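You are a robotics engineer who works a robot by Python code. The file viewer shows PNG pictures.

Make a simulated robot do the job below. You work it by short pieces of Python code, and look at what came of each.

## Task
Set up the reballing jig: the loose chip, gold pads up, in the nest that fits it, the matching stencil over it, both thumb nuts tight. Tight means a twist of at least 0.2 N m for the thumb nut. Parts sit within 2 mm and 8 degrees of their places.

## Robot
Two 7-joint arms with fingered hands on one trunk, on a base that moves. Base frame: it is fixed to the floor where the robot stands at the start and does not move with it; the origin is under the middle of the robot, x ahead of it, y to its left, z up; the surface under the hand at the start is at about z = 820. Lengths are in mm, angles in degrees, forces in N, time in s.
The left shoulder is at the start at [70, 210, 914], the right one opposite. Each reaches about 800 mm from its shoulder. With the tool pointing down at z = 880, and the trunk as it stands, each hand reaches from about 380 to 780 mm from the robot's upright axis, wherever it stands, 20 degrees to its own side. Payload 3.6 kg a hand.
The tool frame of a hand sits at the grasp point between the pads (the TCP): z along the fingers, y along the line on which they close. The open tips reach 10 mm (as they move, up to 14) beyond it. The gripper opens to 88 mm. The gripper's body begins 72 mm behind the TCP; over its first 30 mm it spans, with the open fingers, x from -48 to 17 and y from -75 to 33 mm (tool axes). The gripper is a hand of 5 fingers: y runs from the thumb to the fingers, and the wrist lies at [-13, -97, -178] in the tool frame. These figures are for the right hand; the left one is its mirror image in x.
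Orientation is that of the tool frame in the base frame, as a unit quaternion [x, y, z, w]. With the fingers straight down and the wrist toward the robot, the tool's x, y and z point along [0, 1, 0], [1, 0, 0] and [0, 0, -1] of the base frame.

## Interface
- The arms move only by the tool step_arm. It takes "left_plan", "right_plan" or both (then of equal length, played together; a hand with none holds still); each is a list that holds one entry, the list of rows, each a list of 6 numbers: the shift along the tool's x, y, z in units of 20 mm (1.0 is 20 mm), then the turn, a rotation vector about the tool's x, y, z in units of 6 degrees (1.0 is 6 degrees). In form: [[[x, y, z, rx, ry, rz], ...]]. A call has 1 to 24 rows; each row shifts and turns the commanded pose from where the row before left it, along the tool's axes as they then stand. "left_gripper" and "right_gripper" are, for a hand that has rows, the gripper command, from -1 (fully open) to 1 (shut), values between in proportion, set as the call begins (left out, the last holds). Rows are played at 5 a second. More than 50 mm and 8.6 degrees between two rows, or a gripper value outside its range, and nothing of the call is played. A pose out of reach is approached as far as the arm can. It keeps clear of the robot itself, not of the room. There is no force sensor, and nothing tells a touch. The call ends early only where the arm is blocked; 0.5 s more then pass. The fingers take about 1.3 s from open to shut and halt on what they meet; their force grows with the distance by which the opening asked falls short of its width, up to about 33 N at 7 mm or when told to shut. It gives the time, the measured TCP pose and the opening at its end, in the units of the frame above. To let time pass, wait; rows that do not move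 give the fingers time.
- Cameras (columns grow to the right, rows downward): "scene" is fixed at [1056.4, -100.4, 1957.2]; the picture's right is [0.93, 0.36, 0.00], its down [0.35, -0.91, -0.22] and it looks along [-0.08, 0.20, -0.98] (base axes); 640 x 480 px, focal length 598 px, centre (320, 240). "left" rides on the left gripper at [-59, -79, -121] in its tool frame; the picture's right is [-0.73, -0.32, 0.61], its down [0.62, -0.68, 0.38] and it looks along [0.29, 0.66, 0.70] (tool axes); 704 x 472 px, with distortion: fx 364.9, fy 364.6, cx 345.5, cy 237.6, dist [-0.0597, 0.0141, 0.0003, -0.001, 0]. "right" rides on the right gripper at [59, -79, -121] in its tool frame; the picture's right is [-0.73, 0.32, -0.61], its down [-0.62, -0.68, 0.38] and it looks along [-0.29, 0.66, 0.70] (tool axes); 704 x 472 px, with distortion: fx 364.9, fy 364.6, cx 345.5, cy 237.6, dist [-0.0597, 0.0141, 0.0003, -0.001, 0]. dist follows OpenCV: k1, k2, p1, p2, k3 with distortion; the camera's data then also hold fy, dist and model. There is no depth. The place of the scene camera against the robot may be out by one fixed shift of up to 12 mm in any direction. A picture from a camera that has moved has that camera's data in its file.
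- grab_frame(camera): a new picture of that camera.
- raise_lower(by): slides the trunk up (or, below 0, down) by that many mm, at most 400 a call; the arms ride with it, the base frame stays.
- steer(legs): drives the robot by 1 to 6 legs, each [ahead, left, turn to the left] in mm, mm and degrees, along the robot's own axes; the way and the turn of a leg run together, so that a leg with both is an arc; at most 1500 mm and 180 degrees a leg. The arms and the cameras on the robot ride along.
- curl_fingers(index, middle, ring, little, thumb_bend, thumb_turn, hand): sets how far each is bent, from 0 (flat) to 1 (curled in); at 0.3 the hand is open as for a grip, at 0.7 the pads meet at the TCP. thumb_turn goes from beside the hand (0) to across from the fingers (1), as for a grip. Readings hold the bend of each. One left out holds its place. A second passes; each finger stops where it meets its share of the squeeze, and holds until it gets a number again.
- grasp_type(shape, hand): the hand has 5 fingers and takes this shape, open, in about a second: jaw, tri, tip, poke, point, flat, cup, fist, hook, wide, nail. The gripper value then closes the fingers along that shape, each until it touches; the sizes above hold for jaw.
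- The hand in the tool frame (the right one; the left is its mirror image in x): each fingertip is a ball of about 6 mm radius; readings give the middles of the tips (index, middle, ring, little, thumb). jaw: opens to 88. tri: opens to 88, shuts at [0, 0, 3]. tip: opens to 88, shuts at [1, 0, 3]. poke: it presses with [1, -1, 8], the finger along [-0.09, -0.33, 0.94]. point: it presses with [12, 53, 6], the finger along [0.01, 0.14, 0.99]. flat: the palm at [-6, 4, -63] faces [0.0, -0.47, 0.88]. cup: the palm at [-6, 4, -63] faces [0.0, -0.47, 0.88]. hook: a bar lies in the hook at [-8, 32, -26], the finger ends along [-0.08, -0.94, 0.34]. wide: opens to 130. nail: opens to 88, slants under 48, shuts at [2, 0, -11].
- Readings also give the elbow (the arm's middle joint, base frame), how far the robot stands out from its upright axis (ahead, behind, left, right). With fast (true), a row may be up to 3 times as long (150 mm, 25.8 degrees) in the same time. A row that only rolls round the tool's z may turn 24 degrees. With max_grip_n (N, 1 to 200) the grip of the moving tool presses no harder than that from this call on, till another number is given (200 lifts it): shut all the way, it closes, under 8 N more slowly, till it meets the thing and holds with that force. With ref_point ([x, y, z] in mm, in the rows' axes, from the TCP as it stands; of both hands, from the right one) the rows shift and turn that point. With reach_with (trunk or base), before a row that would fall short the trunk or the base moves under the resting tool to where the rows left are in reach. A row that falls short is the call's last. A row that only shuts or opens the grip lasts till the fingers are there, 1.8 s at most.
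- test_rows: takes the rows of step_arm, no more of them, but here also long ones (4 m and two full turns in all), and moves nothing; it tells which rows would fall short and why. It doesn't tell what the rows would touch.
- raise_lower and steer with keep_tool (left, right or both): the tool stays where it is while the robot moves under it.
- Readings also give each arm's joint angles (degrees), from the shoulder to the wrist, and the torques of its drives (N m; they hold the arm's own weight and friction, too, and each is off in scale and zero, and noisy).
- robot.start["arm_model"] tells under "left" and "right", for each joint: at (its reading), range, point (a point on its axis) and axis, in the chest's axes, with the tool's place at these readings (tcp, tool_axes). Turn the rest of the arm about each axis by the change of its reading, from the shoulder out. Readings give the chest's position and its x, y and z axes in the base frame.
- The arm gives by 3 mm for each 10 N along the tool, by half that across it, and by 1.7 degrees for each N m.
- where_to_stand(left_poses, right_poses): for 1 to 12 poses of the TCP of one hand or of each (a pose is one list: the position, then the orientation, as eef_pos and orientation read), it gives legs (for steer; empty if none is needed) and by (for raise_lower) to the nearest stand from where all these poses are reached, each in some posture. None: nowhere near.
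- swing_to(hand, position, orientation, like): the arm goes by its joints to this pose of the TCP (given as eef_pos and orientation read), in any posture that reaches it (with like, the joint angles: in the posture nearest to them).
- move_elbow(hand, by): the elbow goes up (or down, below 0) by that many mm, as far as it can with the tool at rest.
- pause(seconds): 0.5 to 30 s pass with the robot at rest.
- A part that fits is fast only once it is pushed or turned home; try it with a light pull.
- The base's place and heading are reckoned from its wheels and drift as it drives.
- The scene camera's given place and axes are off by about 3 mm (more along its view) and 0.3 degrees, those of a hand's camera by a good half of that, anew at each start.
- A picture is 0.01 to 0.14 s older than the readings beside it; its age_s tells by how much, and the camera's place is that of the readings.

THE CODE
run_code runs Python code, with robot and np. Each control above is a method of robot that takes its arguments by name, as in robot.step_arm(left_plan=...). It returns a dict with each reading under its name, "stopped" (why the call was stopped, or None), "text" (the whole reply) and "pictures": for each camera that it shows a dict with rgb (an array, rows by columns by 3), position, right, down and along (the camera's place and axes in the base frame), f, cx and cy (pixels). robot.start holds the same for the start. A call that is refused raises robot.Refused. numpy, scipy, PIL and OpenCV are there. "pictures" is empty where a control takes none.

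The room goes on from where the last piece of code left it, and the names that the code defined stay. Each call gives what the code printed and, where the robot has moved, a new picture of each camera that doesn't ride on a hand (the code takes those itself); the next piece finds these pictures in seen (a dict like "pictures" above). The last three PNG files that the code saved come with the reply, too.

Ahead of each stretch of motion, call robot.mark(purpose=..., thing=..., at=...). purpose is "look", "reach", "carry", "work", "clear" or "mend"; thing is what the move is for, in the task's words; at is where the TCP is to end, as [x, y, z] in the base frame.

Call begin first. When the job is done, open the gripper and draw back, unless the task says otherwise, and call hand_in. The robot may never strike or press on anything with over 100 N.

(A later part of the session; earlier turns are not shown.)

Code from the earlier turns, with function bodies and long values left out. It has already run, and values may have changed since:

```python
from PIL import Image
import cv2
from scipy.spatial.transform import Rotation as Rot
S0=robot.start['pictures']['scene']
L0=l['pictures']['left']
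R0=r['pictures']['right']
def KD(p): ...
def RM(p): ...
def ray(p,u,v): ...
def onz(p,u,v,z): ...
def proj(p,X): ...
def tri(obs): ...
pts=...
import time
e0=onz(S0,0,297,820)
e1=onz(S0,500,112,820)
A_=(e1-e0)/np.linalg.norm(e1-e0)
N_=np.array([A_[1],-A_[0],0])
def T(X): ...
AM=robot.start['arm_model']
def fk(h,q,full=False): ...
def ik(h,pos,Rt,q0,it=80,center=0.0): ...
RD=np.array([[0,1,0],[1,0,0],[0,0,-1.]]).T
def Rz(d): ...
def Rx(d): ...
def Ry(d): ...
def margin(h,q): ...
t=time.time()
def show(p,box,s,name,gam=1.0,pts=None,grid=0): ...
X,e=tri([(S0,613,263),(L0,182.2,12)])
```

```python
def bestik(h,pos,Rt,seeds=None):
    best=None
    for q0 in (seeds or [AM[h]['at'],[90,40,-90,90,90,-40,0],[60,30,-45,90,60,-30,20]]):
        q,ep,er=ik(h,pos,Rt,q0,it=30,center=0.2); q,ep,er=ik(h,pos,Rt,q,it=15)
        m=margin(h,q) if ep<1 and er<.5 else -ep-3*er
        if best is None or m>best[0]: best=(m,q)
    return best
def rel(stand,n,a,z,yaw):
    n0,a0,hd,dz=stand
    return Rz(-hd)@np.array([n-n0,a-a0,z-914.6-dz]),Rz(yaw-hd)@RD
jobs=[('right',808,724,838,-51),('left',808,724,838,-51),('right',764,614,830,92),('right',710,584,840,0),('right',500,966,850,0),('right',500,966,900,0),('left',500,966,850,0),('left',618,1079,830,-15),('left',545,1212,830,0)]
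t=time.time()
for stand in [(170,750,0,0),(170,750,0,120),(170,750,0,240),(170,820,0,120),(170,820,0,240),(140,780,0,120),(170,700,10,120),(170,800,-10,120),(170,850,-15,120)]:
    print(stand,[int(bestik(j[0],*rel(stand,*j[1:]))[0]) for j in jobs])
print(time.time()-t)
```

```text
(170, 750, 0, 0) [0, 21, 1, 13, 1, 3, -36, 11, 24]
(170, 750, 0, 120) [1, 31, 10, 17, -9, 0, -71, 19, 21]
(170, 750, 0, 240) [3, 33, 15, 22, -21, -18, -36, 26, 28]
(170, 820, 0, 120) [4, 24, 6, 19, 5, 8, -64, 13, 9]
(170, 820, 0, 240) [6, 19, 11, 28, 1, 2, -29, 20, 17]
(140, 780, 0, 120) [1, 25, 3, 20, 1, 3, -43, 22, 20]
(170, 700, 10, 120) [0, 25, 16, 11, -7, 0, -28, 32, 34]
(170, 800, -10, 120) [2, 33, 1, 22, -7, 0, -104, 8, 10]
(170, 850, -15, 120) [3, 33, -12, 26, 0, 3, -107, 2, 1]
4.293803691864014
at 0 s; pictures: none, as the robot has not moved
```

```python
import os; print(os.cpu_count())
# analytic-like margin: sample many postures fast with vectorised IK
def vfk(h,Q):
    m=AM[h]; n=len(Q); R=np.tile(np.eye(3),(n,1,1)); t=np.zeros((n,3)); P=[];Ax=[]
    for i in range(7):
        a=np.array(m['axis'][i]);a=a/np.linalg.norm(a);p=np.array(m['point'][i])
        P.append(R@p+t);Ax.append(R@a)
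        th=np.radians(Q[:,i]-m['at'][i])[:,None,None]
        Kx=np.array([[0,-a[2],a[1]],[a[2],0,-a[0]],[-a[1],a[0],0]])
        Ri=np.eye(3)+np.sin(th)*Kx+(1-np.cos(th))*(Kx@Kx)
        t=np.einsum('nij,nj->ni',R,p-Ri@p)+t; R=R@Ri
    return R@np.array(m['tcp'])+t,R@np.array(m['tool_axes']).T,np.stack(P,1),np.stack(Ax,1)
def vik(h,pos,Rt,Q,it=50):
    rg=np.array(AM[h]['range']); Q=Q.copy()
    for k in range(it):
        p,R,P,Ax=vfk(h,Q)
        e=np.concatenate([pos-p,200*Rot.from_matrix(Rt@R.transpose(0,2,1)).as_rotvec()],1)
        J=np.concatenate([np.cross(Ax,p[:,None]-P),200*Ax],2).transpose(0,2,1)
        Ji=J.transpose(0,2,1)@np.linalg.inv(J@J.transpose(0,2,1)+30*np.eye(6))
        dq=np.einsum('nij,nj->ni',Ji,e)
        if k<it-8:
            lo=Q-rg[:,0];hi=rg[:,1]-Q; mm=np.minimum(lo,hi).min(1,keepdims=True)
            g=np.exp(-(lo-mm)/4)-np.exp(-(hi-mm)/4)
            dq+=0.15*np.einsum('nij,nj->ni',np.eye(7)-Ji@J,g)
        dq=np.degrees(dq); dq*=np.minimum(1,12/np.maximum(1e-9,np.abs(dq).max(1)))[:,None]
        Q+=dq
    p,R,P,Ax=vfk(h,Q)
    err=np.linalg.norm(pos-p,axis=1)+3*np.degrees(Rot.from_matrix(Rt@R.transpose(0,2,1)).magnitude())
    m=np.minimum(Q-rg[:,0],rg[:,1]-Q).min(1)
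    return Q,np.where(err<1.5,m,-50-err),P
import itertools
stands=[s for s in itertools.product((110,140,170),(600,660,720,780,840,900),(-15,0,15,30),(0,120,240,360))]
jobs=[('right',808,724,838,-51),('left',808,724,838,-51),('right',764,614,830,92),('left',764,614,830,-88),('right',710,584,840,0),('left',710,584,840,0),('right',500,966,850,0),('left',500,966,850,0),('left',618,1079,830,-15),('left',545,1212,830,0)]
t=time.time();M=[]
for j in jobs:
    PR=[rel(s,*j[1:]) for s in stands]
    Q,m,P=vik(j[0],np.array([x[0] for x in PR]),np.array([x[1] for x in PR]),np.tile([110,45,-100,95,95,-60,30.],(len(stands),1)))
    M.append(m)
M=np.array(M).T;print(time.time()-t)
for name,idx in (('all right',[0,2,4,6]),('all left',[1,3,5,7]),('nest left',[1,7,2,4,6])):
    sc=M[:,idx].min(1);print(name)
    for i in np.argsort(-sc)[:8]: print(stands[i],M[i].astype(int))
```

```text
2
1.83986496925354
all right
(140, 840, 15, 240) [  11 -147   16 -201   33 -127   11   11   37   28]
(110, 780, 15, 240) [  11 -151   15 -196   29 -106   10   14   42   42]
(110, 720, 30, 360) [  15 -250   25 -267   33 -173    9   31   40   54]
(140, 900, 15, 240) [  12 -186    9 -237   37 -172    9   15   33   23]
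(110, 840, 15, 240) [  12 -160    9 -228   34 -145   13   16   39   34]
(110, 780, 30, 240) [   9 -220   20 -236   29 -153   10   24   43   43]
(110, 660, 30, 360) [  14 -213   29 -245   28 -137    9   38   33   36]
(170, 840, 15, 240) [   9 -117   21 -163   26 -100    8    5   31   23]
all left
(140, 600, -15, 360) [-216   50 -158   31   15   23 -143   22  -17   12]
(140, 660, -15, 360) [-184   50 -143   26   25   22  -82   16   46   52]
(170, 660, -15, 360) [-156   53 -119   39   28   19  -64   13  -14   50]
(110, 600, -15, 240) [-206   42 -146   27   16   21 -106   10   45   29]
(140, 600, 0, 240) [-129   40  -54   21   24   23  -62    9   51   41]
(110, 600, -15, 0) [-196   24 -131   13   16   18  -99    8   19   24]
(170, 720, -15, 360) [-129   52 -106   34   33   20  -15    8   40   -1]
(140, 600, -15, 240) [-181   44 -114   32   19   19  -89    6   41   29]
nest left
(170, 720, 15, 0) [  1   4  13 -94  11  -3   6   2  27  17]
(140, 780, 0, 240) [  10   18   10 -107   30    0    0   -1   29   27]
(170, 660, 15, 0) [ -1  16  17 -74  13   7  -2   5  25  17]
(140, 720, 0, 0) [-57  26   1 -64  22  12  -2  -2  16  13]
(140, 780, 0, 0) [  1  21  -2 -86  22   0   6  -3  18   9]
(170, 720, 15, 120) [  5  10  23 -86  14  -3   3  -3  33  32]
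(170, 660, 15, 120) [  3  20  26 -67  15   8  -4   0  36  33]
(170, 840, 0, 240) [  12   14   14 -112   31  -54    3   -4   19   14]
at 0 s; pictures: none, as the robot has not moved
```

```python
yaws=np.arange(-150,61,15)
for stand in [(110,780,15,240),(120,800,15,240),(110,800,15,300),(110,780,10,240),(110,760,20,300),(140,840,15,240),(100,800,15,200)]:
    print(stand,[int(vik(j[0],*[np.array([x]) for x in rel(stand,*j[1:])],np.array([[110,45,-100,95,95,-60,30.]]))[1][0]) for j in jobs if j[0]=='right'])
    for a in (927,1006):
        PR=[rel(stand,500,a,875,y) for y in yaws]
        Q,m,P=vik('left',np.array([x[0] for x in PR]),np.array([x[1] for x in PR]),np.tile([90,45,-80,95,75,-40,30.],(len(yaws),1)))
        print('   ',a,dict(zip(yaws.tolist(),m.astype(int).tolist())))
HD=np.degrees(np.arctan2(N_[1],N_[0])); print(HD)
def B(n,a,z): return n*N_+a*A_+np.array([0,0,z])
def quat(R): return Rot.from_matrix(R).as_quat().tolist()
def pose(n,a,z,yaw): return B(n,a,z).tolist()+quat(Rz(HD+yaw)@RD)
w=robot.where_to_stand(right_poses=[pose(808,724,838,-51),pose(764,614,830,92),pose(710,584,840,0),pose(500,966,850,0)],left_poses=[pose(618,1079,830,-15),pose(545,1212,830,0),pose(500,927,875,0),pose(500,927,875,-100),pose(500,1006,875,-100)])
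print(w['text'])
```

```text
(110, 780, 15, 240) [11, 15, 29, 10]
    927 {-150: 10, -135: 15, -120: 22, -105: 29, -90: 36, -75: 31, -60: 25, -45: 20, -30: 16, -15: 14, 0: 14, 15: 14, 30: 11, 45: 11, 60: 10}
    1006 {-150: 6, -135: 11, -120: 17, -105: 24, -90: 31, -75: 34, -60: 28, -45: 22, -30: 18, -15: 14, 0: 12, 15: 12, 30: 10, 45: 8, 60: 7}
(120, 800, 15, 240) [11, 16, 30, 11]
    927 {-150: 11, -135: 17, -120: 24, -105: 31, -90: 35, -75: 28, -60: 23, -45: 18, -30: 15, -15: 13, 0: 13, 15: 13, 30: 12, 45: 12, 60: 10}
    1006 {-150: 8, -135: 13, -120: 19, -105: 26, -90: 33, -75: 31, -60: 25, -45: 19, -30: 15, -15: 12, 0: 10, 15: 10, 30: 10, 45: 8, 60: 8}
(110, 800, 15, 300) [14, 11, 36, 10]
    927 {-150: 13, -135: 19, -120: 25, -105: 32, -90: 38, -75: 36, -60: 30, -45: 26, -30: 22, -15: 20, 0: 15, 15: 11, 30: 9, 45: 9, 60: 8}
    1006 {-150: 10, -135: 15, -120: 21, -105: 28, -90: 35, -75: 38, -60: 32, -45: 27, -30: 22, -15: 19, 0: 18, 15: 12, 30: 8, 45: 7, 60: 6}
(110, 780, 10, 240) [11, 11, 30, 7]
    927 {-150: 12, -135: 17, -120: 24, -105: 30, -90: 32, -75: 27, -60: 21, -45: 16, -30: 12, -15: 10, 0: 10, 15: 11, 30: 9, 45: 9, 60: 9}
    1006 {-150: 7, -135: 12, -120: 18, -105: 24, -90: 31, -75: 30, -60: 24, -45: 18, -30: 14, -15: 10, 0: 8, 15: 8, 30: 7, 45: 6, 60: 5}
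(110, 760, 20, 300) [13, 19, 32, 10]
    927 {-150: 9, -135: 15, -120: 21, -105: 29, -90: 36, -75: 41, -60: 35, -45: 30, -30: 26, -15: 23, 0: 19, 15: 13, 30: 11, 45: 9, 60: 9}
    1006 {-150: 5, -135: 10, -120: 16, -105: 23, -90: 31, -75: 38, -60: 39, -45: 33, -30: 28, -15: 24, 0: 22, 15: 16, 30: 11, 45: 9, 60: 7}
(140, 840, 15, 240) [11, 16, 33, 11]
    927 {-150: 15, -135: 21, -120: 28, -105: 34, -90: 30, -75: 24, -60: 19, -45: 15, -30: 12, -15: 11, 0: 12, 15: 14, 30: 13, 45: 10, 60: 7}
    1006 {-150: 12, -135: 17, -120: 24, -105: 30, -90: 30, -75: 24, -60: 19, -45: 14, -30: 10, -15: 8, 0: 7, 15: 8, 30: 9, 45: 9, 60: 7}
(100, 800, 15, 200) [10, 10, 28, 13]
    927 {-150: 6, -135: 13, -120: 20, -105: 28, -90: 35, -75: 31, -60: 25, -45: 20, -30: 17, -15: 14, 0: 14, 15: 16, 30: 14, 45: 13, 60: 13}
    1006 {-150: 3, -135: 9, -120: 15, -105: 22, -90: 30, -75: 33, -60: 27, -45: 21, -30: 17, -15: 14, 0: 12, 15: 12, 30: 12, 45: 10, 60: 9}
-47.80940290319354
legs: [[600.0, 300.0, 0.0], [0.0, 0.0, -15.0]]
by: 100.0
at 0 s; pictures: scene
```

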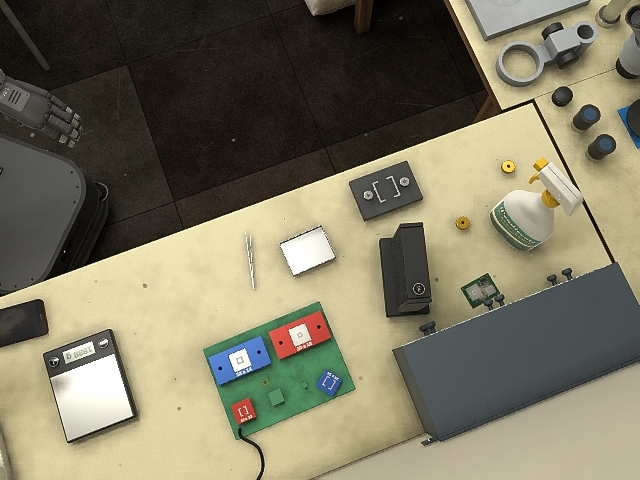

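```python
d=B(120,800,0)[:2]-np.array([-1.3,1.0]); th=np.radians(HD+15)
V=np.array([[np.sin(th),-(1-np.cos(th))],[1-np.cos(th),np.sin(th)]])/th
leg=np.linalg.solve(V,d); print(d,leg)
robot.mark(purpose='reach',thing='the nest that fits the chip',at=B(670,662,1300).tolist())
st=robot.raise_lower(by=270)
print(st['stopped'])
st=robot.steer(legs=[[float(leg[0]),float(leg[1]),float(HD+15)]])
print(st['text'])
def grab(c): return robot.grab_frame(camera=c)['pictures'][c]
L1=grab('left');R1=grab('right');S1=grab('scene')
Image.fromarray(np.hstack([L1['rgb'],R1['rgb']])).save('c.png')
```

```text
[674.6 447.4] [528.  628.2]
None
time: 8.5
left_eef_pos: [1130.3, 288.7, 1260.0]
left_orientation: [0.877, 0.48, 0.0, -0.002]
left_gripper_width: 87.8
left_shape: jaw
left_bend: [0.3, 0.3, 0.3, 0.3, 0.3, 0.97]
left_fingertips: [[-5.3, 48.9, 1.5], [9.5, 50.5, 2.9], [22.5, 49.9, -0.6], [35.6, 48.3, -16.0], [-0.7, -49.9, 1.1]]
left_joint angles: [142.5, 38.1, -105.2, 106.5, 100.1, -81.4, 66.0]
left_joint torques: [9.44, -3.97, 3.47, -3.41, -0.69, 0.23, -0.06]
left_elbow: [1075.3, 642.3, 1381.9]
right_eef_pos: [943.4, -51.5, 1307.1]
right_orientation: [0.877, 0.48, 0.0, -0.001]
right_gripper_width: 87.5
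right_shape: jaw
right_bend: [0.3, 0.3, 0.3, 0.3, 0.3, 0.97]
right_fingertips: [[5.2, 49.4, 1.1], [-9.1, 50.0, 2.4], [-22.8, 48.7, -0.7], [-35.6, 48.3, -16.5], [-0.5, -49.3, 0.1]]
right_joint angles: [153.7, 51.9, -119.6, 93.4, 105.8, -81.3, 36.1]
right_joint torques: [8.1, -6.05, 4.46, -2.51, -0.24, 0.53, -0.04]
right_elbow: [590.7, -13.4, 1363.6]
trunk travel left (down, up): [-718.0, 222.0]
robot x, y, heading: [678.3, 450.4, -32.7]
stands out: [560.0, 267.0, 445.0, 513.0]
chest position: [676.3, 447.4, 1181.6]
chest axes: [[0.8424, -0.5388, -0.0016], [0.5389, 0.8424, 0.0011], [0.0008, -0.0018, 1.0]]
at 8 s; pictures: scene, c.png
```

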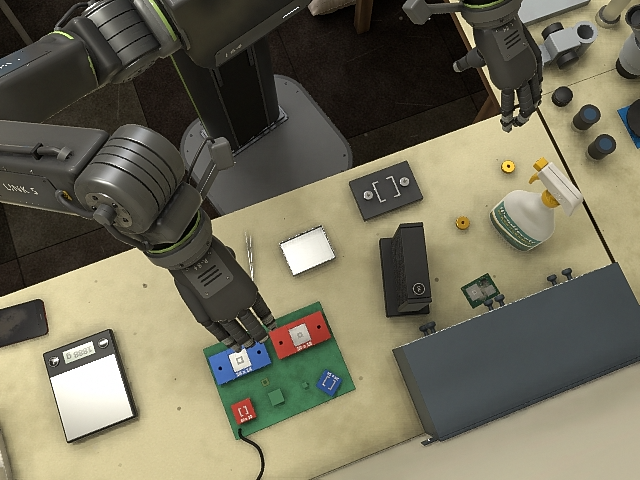

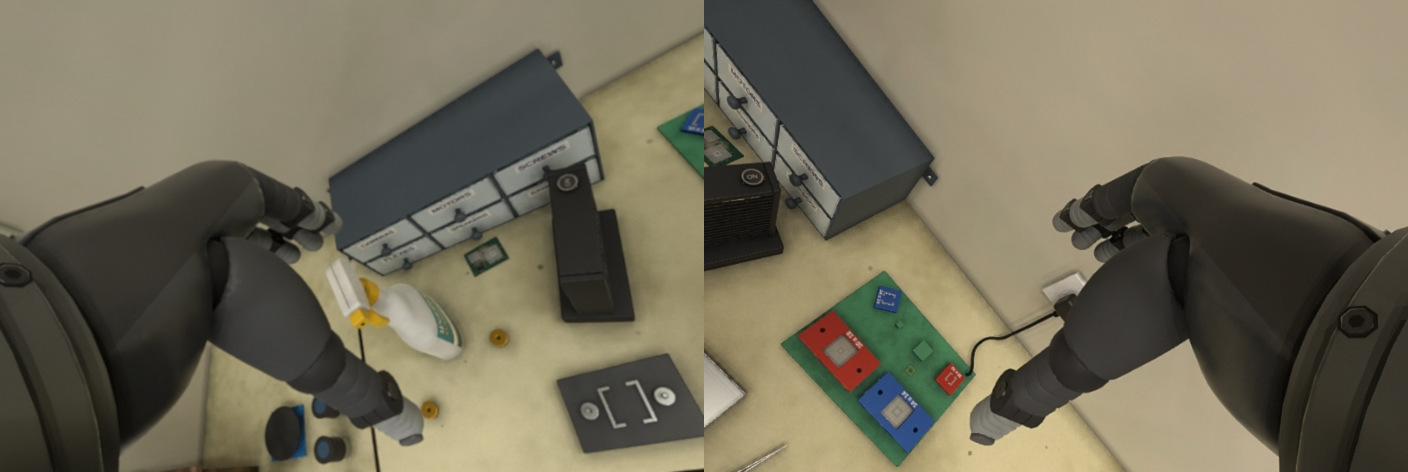

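```python
show(R1,(70,260,290,472),5,'a.png',0.8,grid=20)
show(L1,(400,310,704,472),5,'b.png',0.8,grid=20)
```

```text
at 8 s; pictures: a.png, b.png
```

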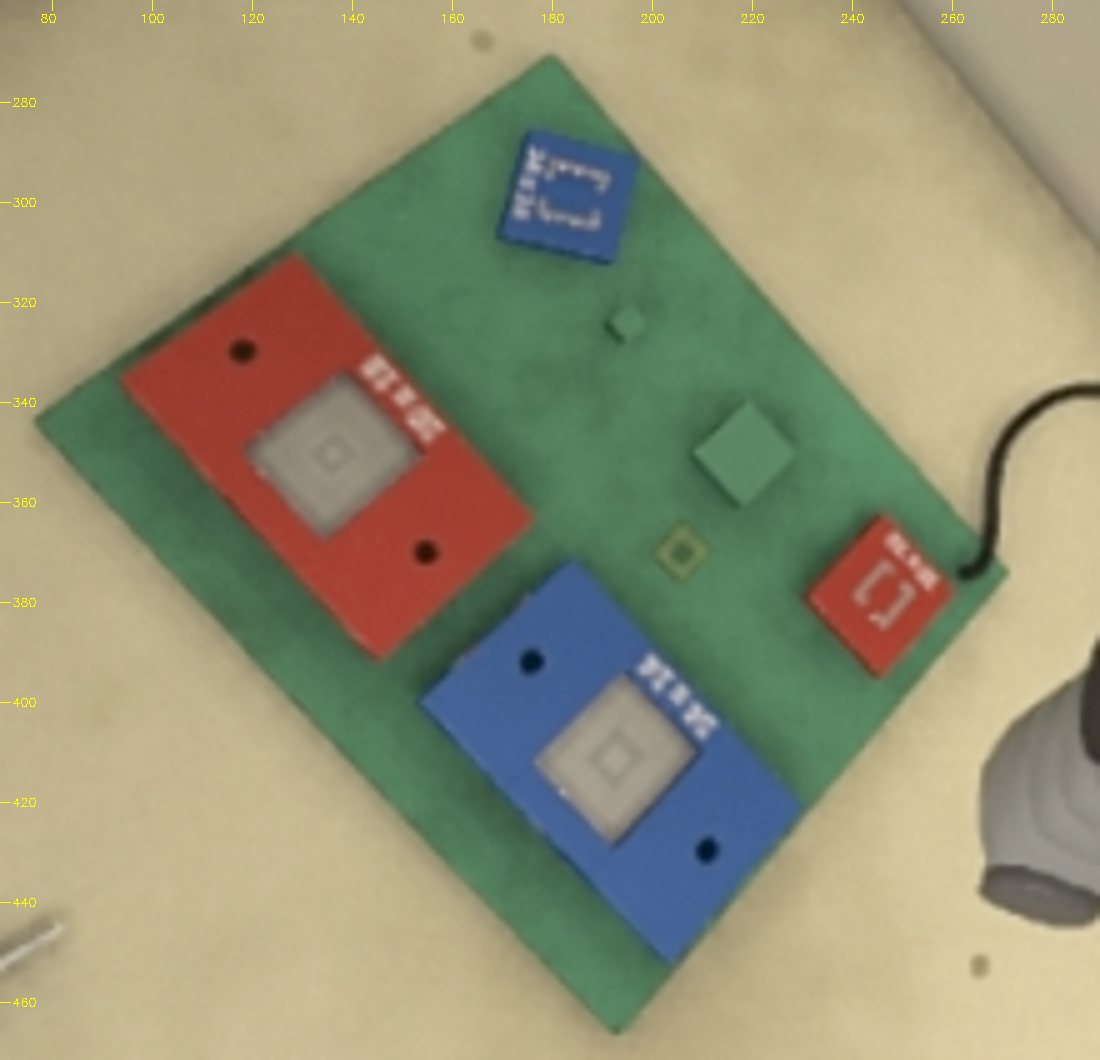

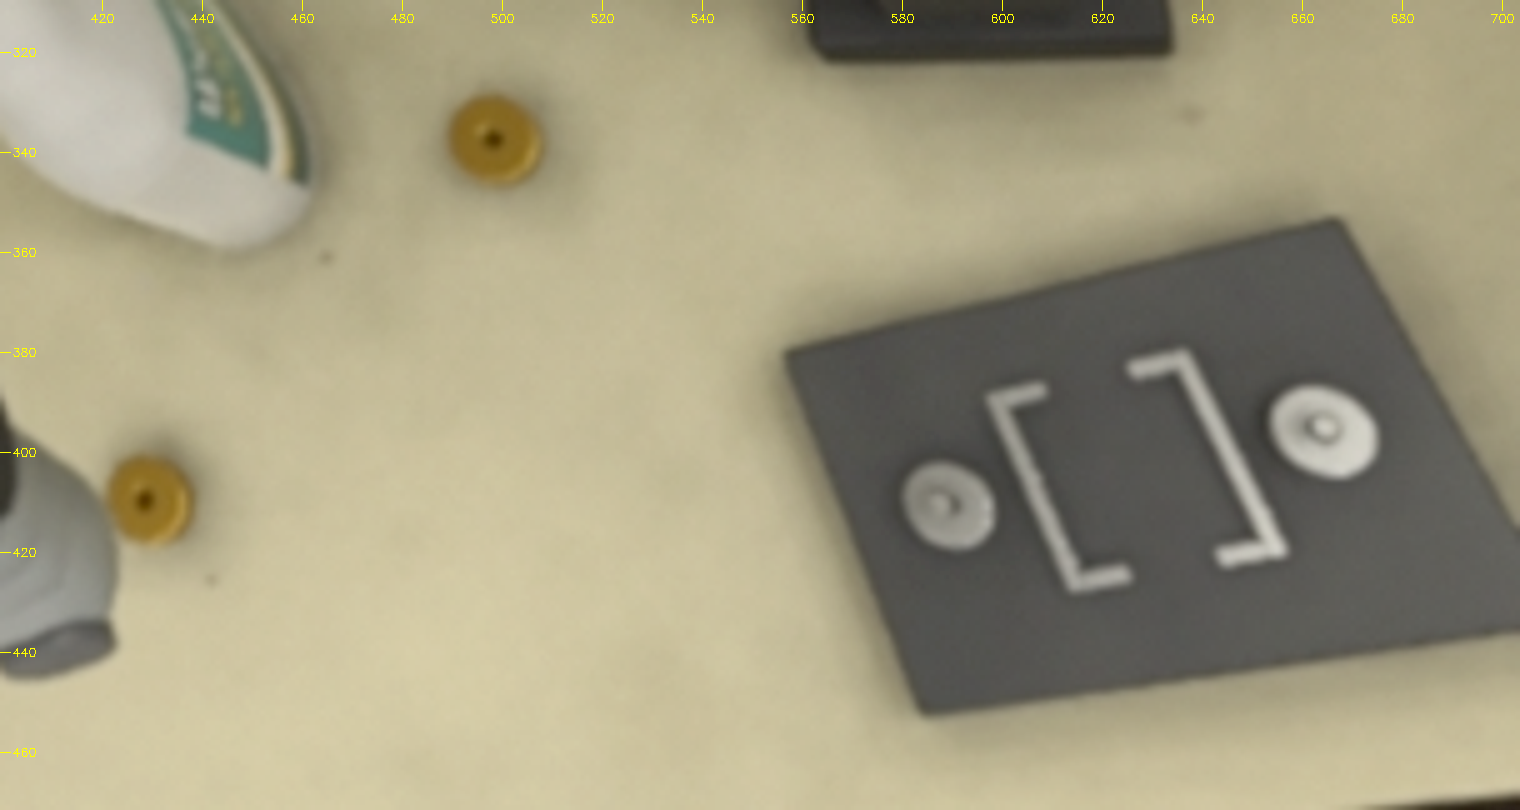

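```python
def px(box,s,x,y): return (box[0]+x/s-.5,box[1]+y/s-.5)
def Z(p,box,s,xy,z): return np.array([T(onz(p,*px(box,s,x,y),z)) for x,y in xy])
def quad(P):
    P=np.array(P); c=P.mean(0); d=np.roll(P,-1,0)-P
    print(' centre',c,'sides',np.linalg.norm(d[:,:2],axis=1),'dirs',np.degrees(np.arctan2(d[:,1],d[:,0])))
bx=(70,260,290,472)
print('chip');quad(Z(R1,bx,5,[(680,522),(711,552),(682,583),(653,552)],824))
print('nest');quad(Z(R1,bx,5,[(527,129),(640,153),(613,261),(498,235)],838))
print('red');quad(Z(R1,bx,5,[(884,513),(956,592),(879,679),(806,595)],838))
print('sten');quad(Z(R1,bx,5,[(572,559),(805,804),(672,965),(419,701)],839))
print(Z(R1,bx,5,[(532,661),(707,850)],839))
print('block');quad(Z(R1,bx,5,[(749,401),(795,453),(741,505),(694,452)],830))
print('mat');quad(Z(R1,bx,5,[(551,53),(1010,572),(617,1034),(35,420)],822))
bx=(400,310,704,472)
print('br');quad(Z(L1,bx,5,[(993,398),(1183,356),(1279,549),(1076,584)],843))
print('studs',Z(L1,bx,5,[(949,505),(1324,431)],848),Z(L1,bx,5,[(941,503),(1324,427)],870))
print('base',Z(L1,bx,5,[(784,353),(1339,218),(922,715)],840))
print('nuts',Z(L1,bx,5,[(493,139),(145,500)],834))
bx=(190,280,380,460)
print('S nest');quad(Z(S0,bx,6,[(815,535),(916,598),(853,700),(756,632)],838))
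print('S sten',Z(S0,bx,6,[(181,529),(413,433)],839))
bx=(330,140,590,340)
print('S studs',Z(S0,bx,5,[(191,276),(372,207)],848),'nuts',Z(S0,bx,5,[(664,412),(892,131)],834))
quad(Z(S0,bx,5,[(96,212),(384,103),(466,290),(176,402)],840))
print(T(st['right_eef_pos']),T(st['left_eef_pos']))
```

```text
chip
 centre [766.3 613.  824. ] sides [13.7 12.6 13.3 11.9] dirs [ -85.9 -177.5   91.2    4.6]
nest
 centre [808.1 721.9 838. ] sides [35.8 36.7 35.4 35.1] dirs [ -50.3 -143.4  127.2   37.1]
red
 centre [799.1 559.8 838. ] sides [35.9 36.9 35.8 35.8] dirs [-89.  179.7  89.3  -0.1]
sten
 centre [711.7 584.7 839. ] sides [102.7  54.3 103.9  53.3] dirs [ -88.8 -178.6   90.7    0.1]
[[711.5 622.7 839. ]
 [711.8 547.  839. ]]
block
 centre [799.2 622.7 830. ] sides [22.8 23.8 22.6 23.7] dirs [-89.7 179.6  90.2   0. ]
mat
 centre [753.6 644.6 822. ] sides [235.9 175.8 234.3 175. ] dirs [ -89.3 -179.7   90.5    0.9]
br
 centre [510.3 963.7 843. ] sides [40.2 40.5 39.9 40.4] dirs [-91.  179.2  88.9  -0.5]
studs [[ 510.8 1001.5  848. ]
 [ 509.5  925.8  848. ]] [[ 510.4 1000.9  870. ]
 [ 509.1  926.6  870. ]]
base [[ 552.  1023.9  840. ]
 [ 550.   902.2  840. ]
 [ 470.6 1025.5  840. ]]
nuts [[ 625.9 1076.3  834. ]
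 [ 555.5 1208.4  834. ]]
S nest
 centre [806.7 723.4 838. ] sides [35.9 35.7 35.5 33.9] dirs [  37.4  -53.9 -145.4  126.8]
S sten [[710.6 546.8 839. ]
 [709.1 622.6 839. ]]
S studs [[505.4 922.1 848. ]
 [505.  998.2 848. ]] nuts [[ 619.  1074.9  834. ]
 [ 546.9 1206.   834. ]]
 centre [506.6 960.1 840. ] sides [122.6  82.2 122.1  82.4] dirs [  90.3   -0.2  -89.6 -179.8]
[ 671.7  664.4 1307.1] [ 545.2 1031.3 1260. ]
at 8 s; pictures: none, as the robot has not moved
```

```python
from scipy.spatial.transform import Slerp
from scipy.ndimage import gaussian_filter1d
TB=np.array([N_,A_,[0,0,1.]])   # base -> table
def cur(h,s=None):
    s=s or st
    return TB@np.array(s[h+'_eef_pos']),TB@Rot.from_quat(s[h+'_orientation']).as_matrix()
def Y(yaw): return Rz(yaw)@RD
def yawof(R): return np.degrees(np.arctan2(R[1,1],R[0,1]))
def path(start,wps,v=40,w=7,n=None,smooth=0.6,ease=True):
    P=np.array([start[0]]+[np.array(x[0],float) for x in wps]); Rs=Rot.from_matrix(np.array([start[1]]+[x[1] for x in wps]))
    vs=[x[2] if len(x)>2 else v for x in wps]
    seg=[max(np.linalg.norm(P[i+1]-P[i])/vs[i],np.degrees((Rs[i].inv()*Rs[i+1]).magnitude())/w,1e-3) for i in range(len(wps))]
    s=np.r_[0,np.cumsum(seg)]; L=s[-1]
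    ra=min(2.0,L) if ease else 0
    if n is None: n=int(np.ceil(L+ra))
    tt=np.linspace(0,1,2001); 
    fr=max(1e-6,min(0.5,ra/(L+ra)))
    vel=np.minimum(1,np.minimum(tt,1-tt)/fr)+1e-9; ss=np.cumsum(vel); ss=(ss-ss[0])/(ss[-1]-ss[0])*L
    u=np.interp(np.arange(n+1)/n,tt,ss)
    g=np.linspace(0,L,401); Pg=np.stack([np.interp(g,s,P[:,k]) for k in range(3)],1)
    if smooth and len(wps)>1:
        sg=min(smooth/L*400,60); pad=250
        ext=np.vstack([2*Pg[0]-Pg[pad:0:-1],Pg,2*Pg[-1]-Pg[-2:-pad-2:-1]])
        Pg=gaussian_filter1d(ext,sg,axis=0)[pad:-pad]
    PP=np.stack([np.interp(u,g,Pg[:,k]) for k in range(3)],1); PP[0]=P[0];PP[-1]=P[-1]
    RR=Slerp(s,Rs)(np.clip(u,0,L)).as_matrix()
    return PP,RR
def torows(PP,RR):
    return [np.r_[RR[i].T@(PP[i+1]-PP[i])/20,np.degrees(Rot.from_matrix(RR[i].T@RR[i+1]).as_rotvec())/6].tolist() for i in range(len(PP)-1)]
def rep(h):
    p,R=cur(h); 
    print(h,'t',st['time'],'stopped',st['stopped'],'pos',p,'yaw %.1f'%yawof(R),'zaxis',(R[:,2]*57.3),'w',st[h+'_gripper_width'],'\n  q',st[h+'_joint angles'],'tau',st[h+'_joint torques'],'\n  tips',st[h+'_fingertips'],'elbow',T(st[h+'_elbow']))
def play(h,rows,grip=None,**kw):
    global st
    for i in range(0,len(rows),24):
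        a={h+'_plan':[rows[i:i+24]]}
        if grip is not None and i==0: a[h+'_gripper']=float(grip)
        st=robot.step_arm(**a,**kw)
        if st['stopped']: break
    rep(h)
def go(h,wps,grip=None,test=False,kw={},**k):
    rows=torows(*path(cur(h),wps,**k))
    if test:
        print(len(rows),robot.test_rows(**{h+'_plan':[rows[:24]]})['text']); return
    play(h,rows,grip,**kw)
def mark(purpose,thing,p): robot.mark(purpose=purpose,thing=thing,at=[round(float(x),1) for x in B(*p)])
def gv(w): return 1-2*w/88
go('right',[((790,712,960),Y(-50)),((808,722,890),Y(-53),25)],test=True)
go('right',[((790,712,960),Y(-50)),((808,722,838),Y(-53),25)],test=True)
```

```text
15 every row is in reach
right fingertips at the last pose, as now bent (base frame): [[1074.0, -162.0, 887.0], [1060.0, -160.0, 886.0], [1047.0, -157.0, 889.0], [1034.0, -153.0, 905.0], [1088.0, -64.0, 888.0]]
17 every row is in reach
right fingertips at the last pose, as now bent (base frame): [[1074.0, -162.0, 835.0], [1060.0, -160.0, 834.0], [1046.0, -158.0, 837.0], [1034.0, -153.0, 853.0], [1088.0, -64.0, 836.0]]
at 8 s; pictures: scene
```

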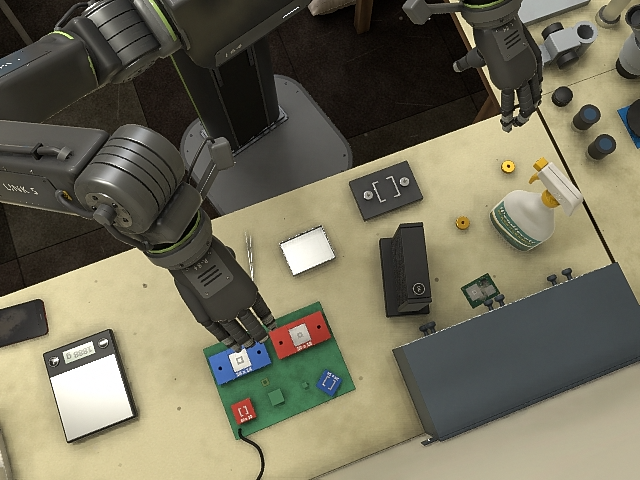

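```python
mark('reach','the 14 x 14 nest',(808,722,880))
st=robot.grasp_type(shape='tip',hand='right'); rep('right')
go('right',[((795,715,965),Y(-45))],grip=gv(56))
V={}
def snap(name,c):
    p=grab(c); p['st']=st; p['cam']=c; V[name]=p; return p
p=snap('r2','right'); show(p,(0,0,704,472),2,'a.png',0.8,grid=50)
```

```text
right t 9.4 stopped None pos [ 672.5  665.7 1304.2] yaw 15.2 zaxis [ -0.1   0.  -57.3] w 88.2 
  q [153.6, 51.8, -119.7, 93.3, 105.8, -81.2, 36.1] tau [8.66, -5.78, 4.54, -2.45, -0.24, 0.4, -0.01] 
  tips [[-0.2, 48.8, 1.5], [-7.4, -2.3, -38.3], [-21.4, -6.1, -43.2], [-31.2, -7.8, -47.6], [-0.5, -49.3, 0.1]] elbow [ 406.6  428.7 1363.6]
right t 13.0 stopped None pos [794.6 715.5 968. ] yaw -44.9 zaxis [ -0.1  -0.1 -57.3] w 55.1 
  q [113.1, 25.0, -136.9, 79.4, 82.1, -71.5, 113.9] tau [16.15, -0.3, 3.79, -2.33, -0.41, -0.19, -0.01] 
  tips [[-0.9, 34.2, 2.9], [-6.8, -3.5, -38.7], [-21.6, -5.8, -46.7], [-30.5, -5.9, -51.9], [-0.1, -34.7, 3.2]] elbow [ 537.   578.9 1277.4]
at 13 s; pictures: scene, a.png
```

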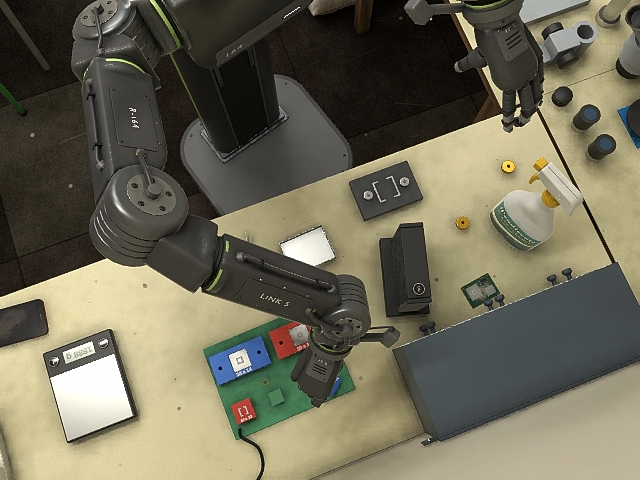

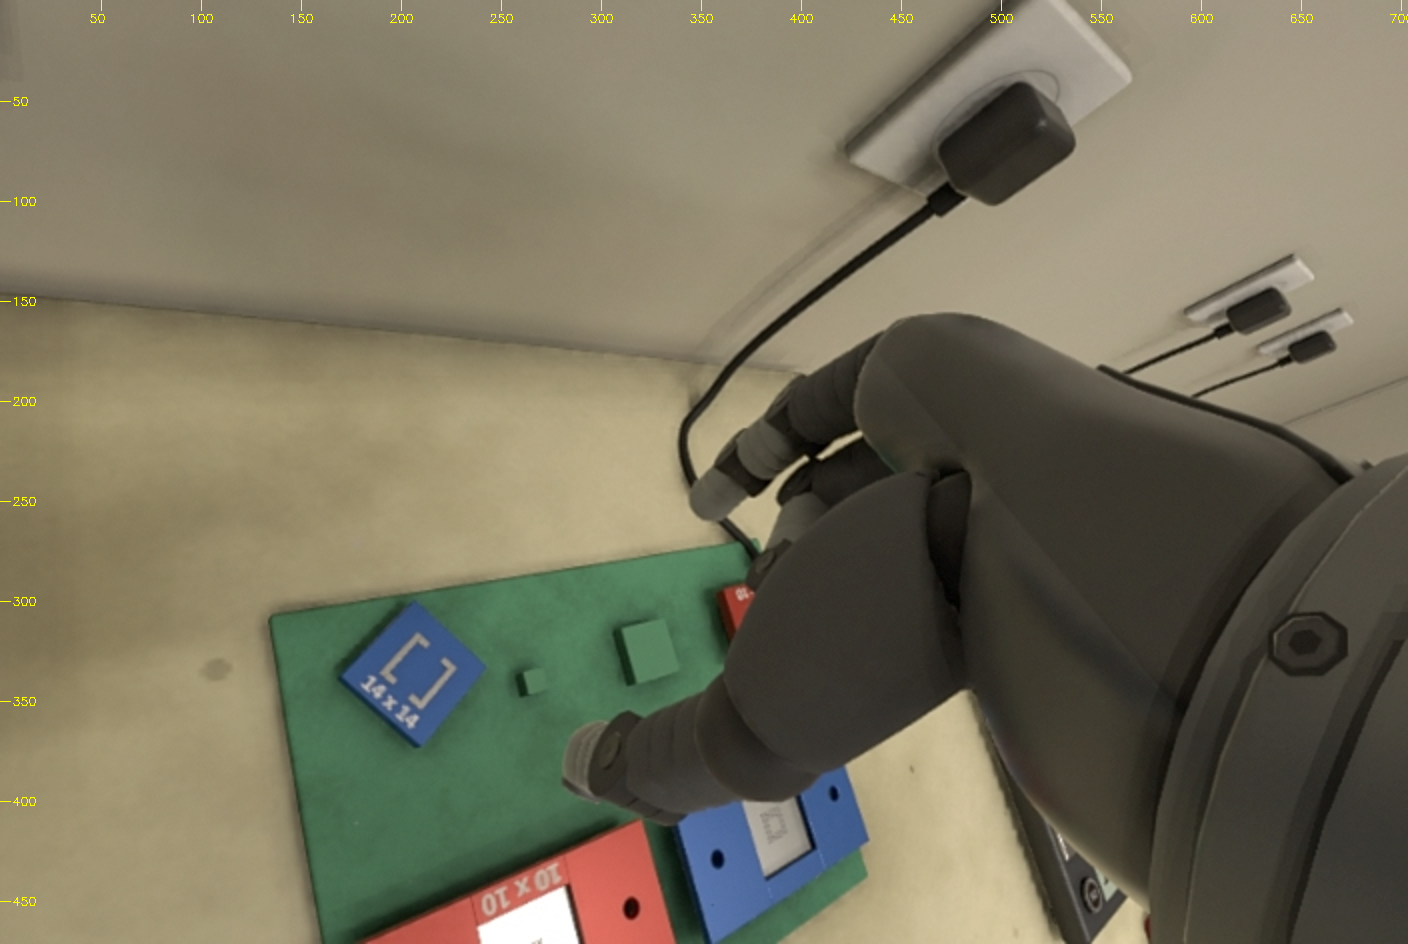

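```python
def PT(p,X):  # project table-frame points
    return proj(p,np.atleast_2d(np.array(X,float))@TB)
def ortho(p,c,z,half=30,s=10,gam=0.8,tick=5,pts=None,interp=cv2.INTER_CUBIC):
    # picture: up = +n (away from robot), left = +a
    m=int(2*half*s); g=(np.arange(m)+.5)/s-half
    NN,AA=np.meshgrid(c[0]-g,c[1]-g,indexing='ij')
    X=np.stack([NN,AA,np.full_like(NN,z)],-1).reshape(-1,3)@TB
    Xc=(X-p['position'])@RM(p).T; K,D=KD(p)
    x=Xc[:,0]/Xc[:,2];y=Xc[:,1]/Xc[:,2];r2=x*x+y*y;k=1+D[0]*r2+D[1]*r2*r2+D[4]*r2**3
    xd=x*k+2*D[2]*x*y+D[3]*(r2+2*x*x);yd=y*k+D[2]*(r2+2*y*y)+2*D[3]*x*y
    a=cv2.remap(p['rgb'],(K[0,0]*xd+K[0,2]).reshape(m,m).astype('f4'),(K[1,1]*yd+K[1,2]).reshape(m,m).astype('f4'),interp)
    a=(255*(a/255.)**gam).astype('u1')
    if tick:
        for v in np.arange(np.ceil((c[0]-half)/tick)*tick,c[0]+half,tick):
            y=int((c[0]-v+half)*s); cv2.line(a,(0,y),(8,y),(255,255,0),1); cv2.putText(a,'%d'%v,(10,y+4),0,0.35,(255,255,0),1)
        for v in np.arange(np.ceil((c[1]-half)/tick)*tick,c[1]+half,tick):
            x=int((c[1]-v+half)*s); cv2.line(a,(x,0),(x,8),(255,255,0),1); cv2.putText(a,'%d'%v,(x-12,20),0,0.35,(255,255,0),1)
    if pts is not None:
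        for q in pts: cv2.drawMarker(a,(int((c[1]-q[1]+half)*s),int((c[0]-q[0]+half)*s)),(255,0,255),cv2.MARKER_CROSS,11,1)
    return a
def save(name,*ims): Image.fromarray(np.hstack(ims)).save(name)
print({k:np.round(v,4).tolist() for k,v in V['r2'].items() if k in('position','right','down','along')})
save('a.png',ortho(V['r2'],(808,722),838),ortho(R1,(808,722),838))
show(V['r2'],(160,290,290,385),10,'b.png',0.8,grid=10)
```

```text
{'position': [1125.0, -33.6, 1089.8], 'right': [-0.7404, -0.2854, 0.6087], 'down': [-0.589, 0.7117, -0.3828], 'along': [-0.324, -0.6419, -0.695]}
at 13 s; pictures: a.png, b.png
```

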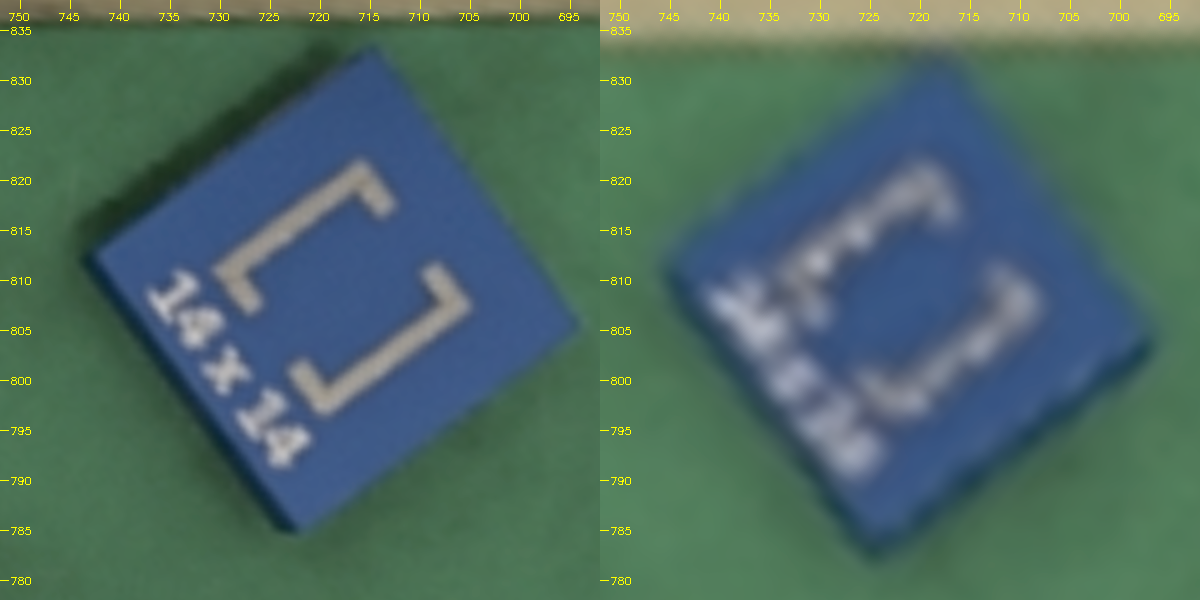

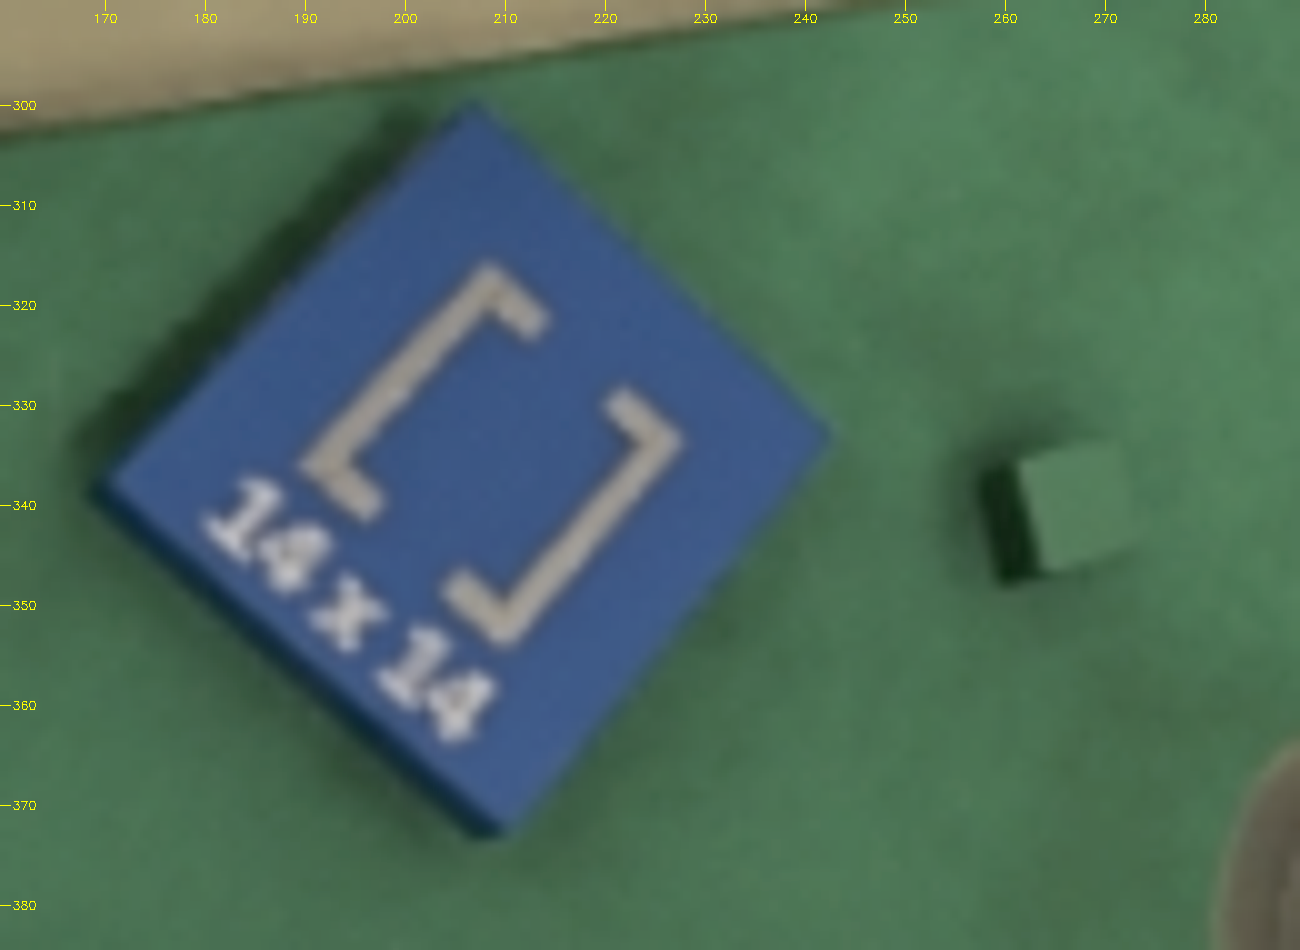

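```python
CMD={}
go('right',[((808.5,719.5,880),Y(-53))],v=25)
p=snap('r3','right'); show(p,(0,0,704,472),2,'b.png',0.8,grid=50)
save('a.png',ortho(V['r2'],(808,720),841),ortho(p,(808,720),841))
```

```text
right t 14.6 stopped None pos [807.7 718.1 878.9] yaw -52.7 zaxis [  0.1  -0.1 -57.3] w 55.1 
  q [98.6, 19.7, -134.6, 65.0, 79.8, -70.7, 119.3] tau [16.06, 0.05, 3.03, -2.59, -0.47, -0.11, 0.02] 
  tips [[-0.9, 34.2, 2.9], [-6.8, -3.5, -38.7], [-21.6, -5.8, -46.7], [-30.5, -5.9, -51.9], [-0.1, -34.7, 3.2]] elbow [ 550.6  617.2 1205. ]
at 15 s; pictures: scene, b.png, a.png
```

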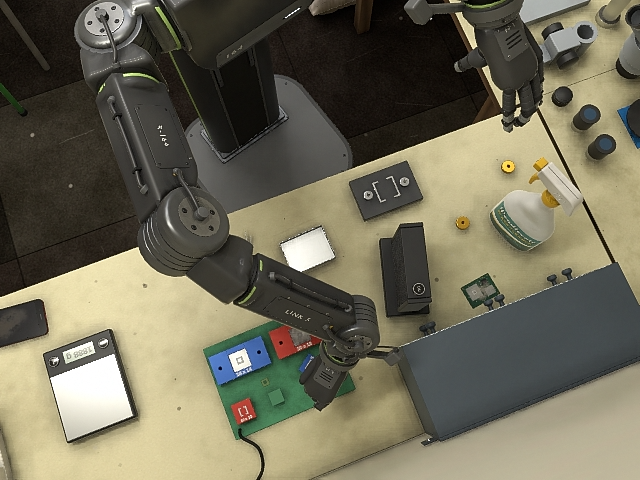

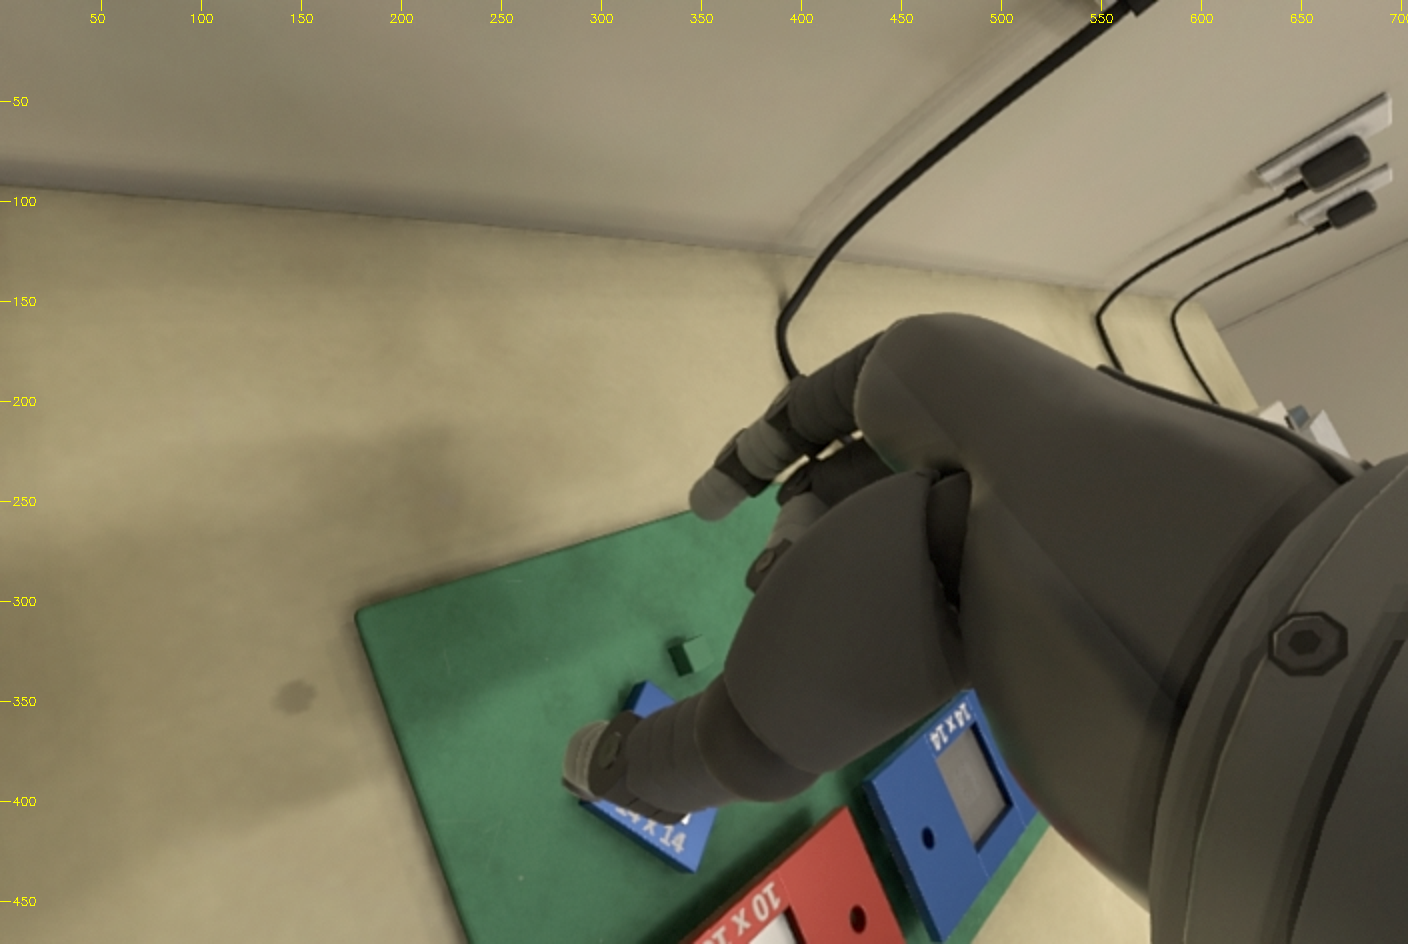

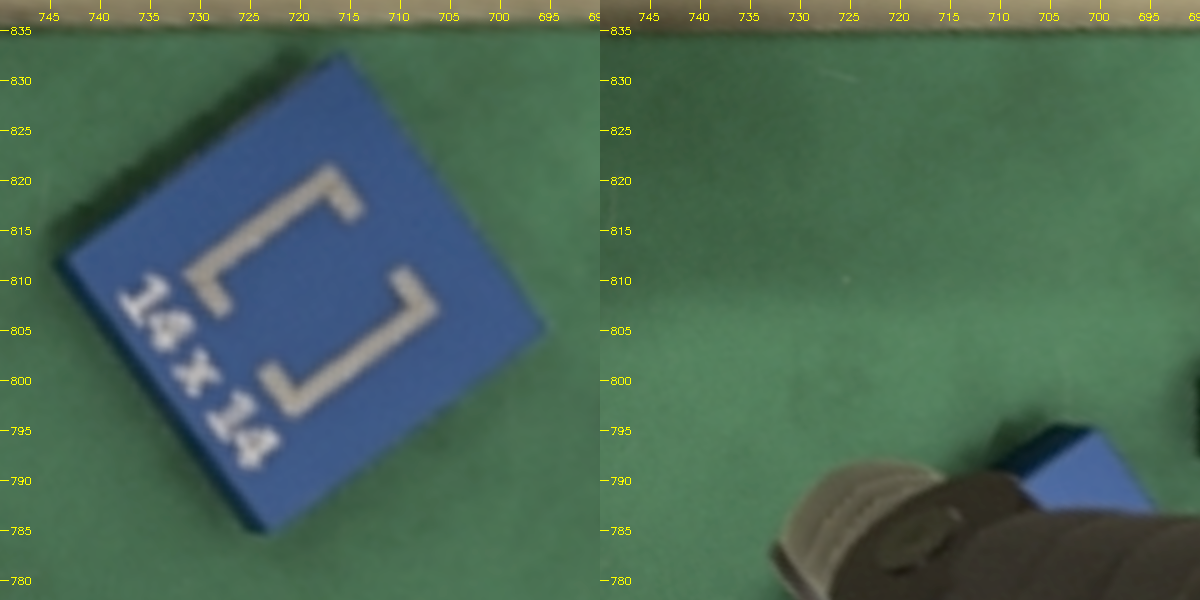

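```python
S2=snap('s3','scene'); p=snap('r3b','right')
save('a.png',show(S0,(250,310,370,430),6,None,0.8,grid=20),show(S2,(250,310,370,430),6,None,0.8,grid=20))
show(p,(260,300,460,472),7,'b.png',0.8,grid=10)
bx=(160,290,290,385)
print('matcorner',[ (T(X),e) for X,e in [tri([(V['r2'],134.5,308),(V['r3'],177,304.5),(R1,*px((70,260),5,551,53))]),tri([(V['r2'],134.5,308),(V['r3'],177,304.5)])]])
print('spot',[ (T(X),e) for X,e in [tri([(V['r2'],107.5,334.3),(V['r3'],147.3,347.8),(R1,*px((70,260),5,483,41))]),tri([(V['r2'],107.5,334.3),(V['r3'],147.3,347.8)])]])
print('redhole',[ (T(X),e) for X,e in [tri([(V['r2'],315,453.7),(V['r3'],428.2,459),(R1,*px((70,260),5,426,552))]),tri([(V['r2'],315,453.7),(V['r3'],428.2,459)])]])
print('bluehole',[ (T(X),e) for X,e in [tri([(V['r2'],358.2,429),(V['r3'],463.7,418.7),(R1,*px((70,260),5,532,661))]),tri([(V['r2'],358.2,429),(V['r3'],463.7,418.7)])]])
```

```text
matcorner [(array([835.1, 761.3, 835.2]), [1.47, 0.63, 1.27]), (array([838. , 757.4, 822.3]), [0.39, 0.39])]
spot [(array([822. , 777. , 831.8]), [1.42, 0.3, 1.31]), (array([823.2, 775.4, 825.8]), [0.7, 0.7])]
redhole [(array([710.3, 665.2, 842.6]), [1.48, 0.45, 1.47]), (array([709.6, 662.5, 840. ]), [0.64, 0.64])]
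bluehole [(array([711.3, 622.4, 842.9]), [1.35, 0.54, 0.94]), (array([710.4, 619.4, 840.2]), [0.73, 0.73])]
at 15 s; pictures: a.png, b.png
```

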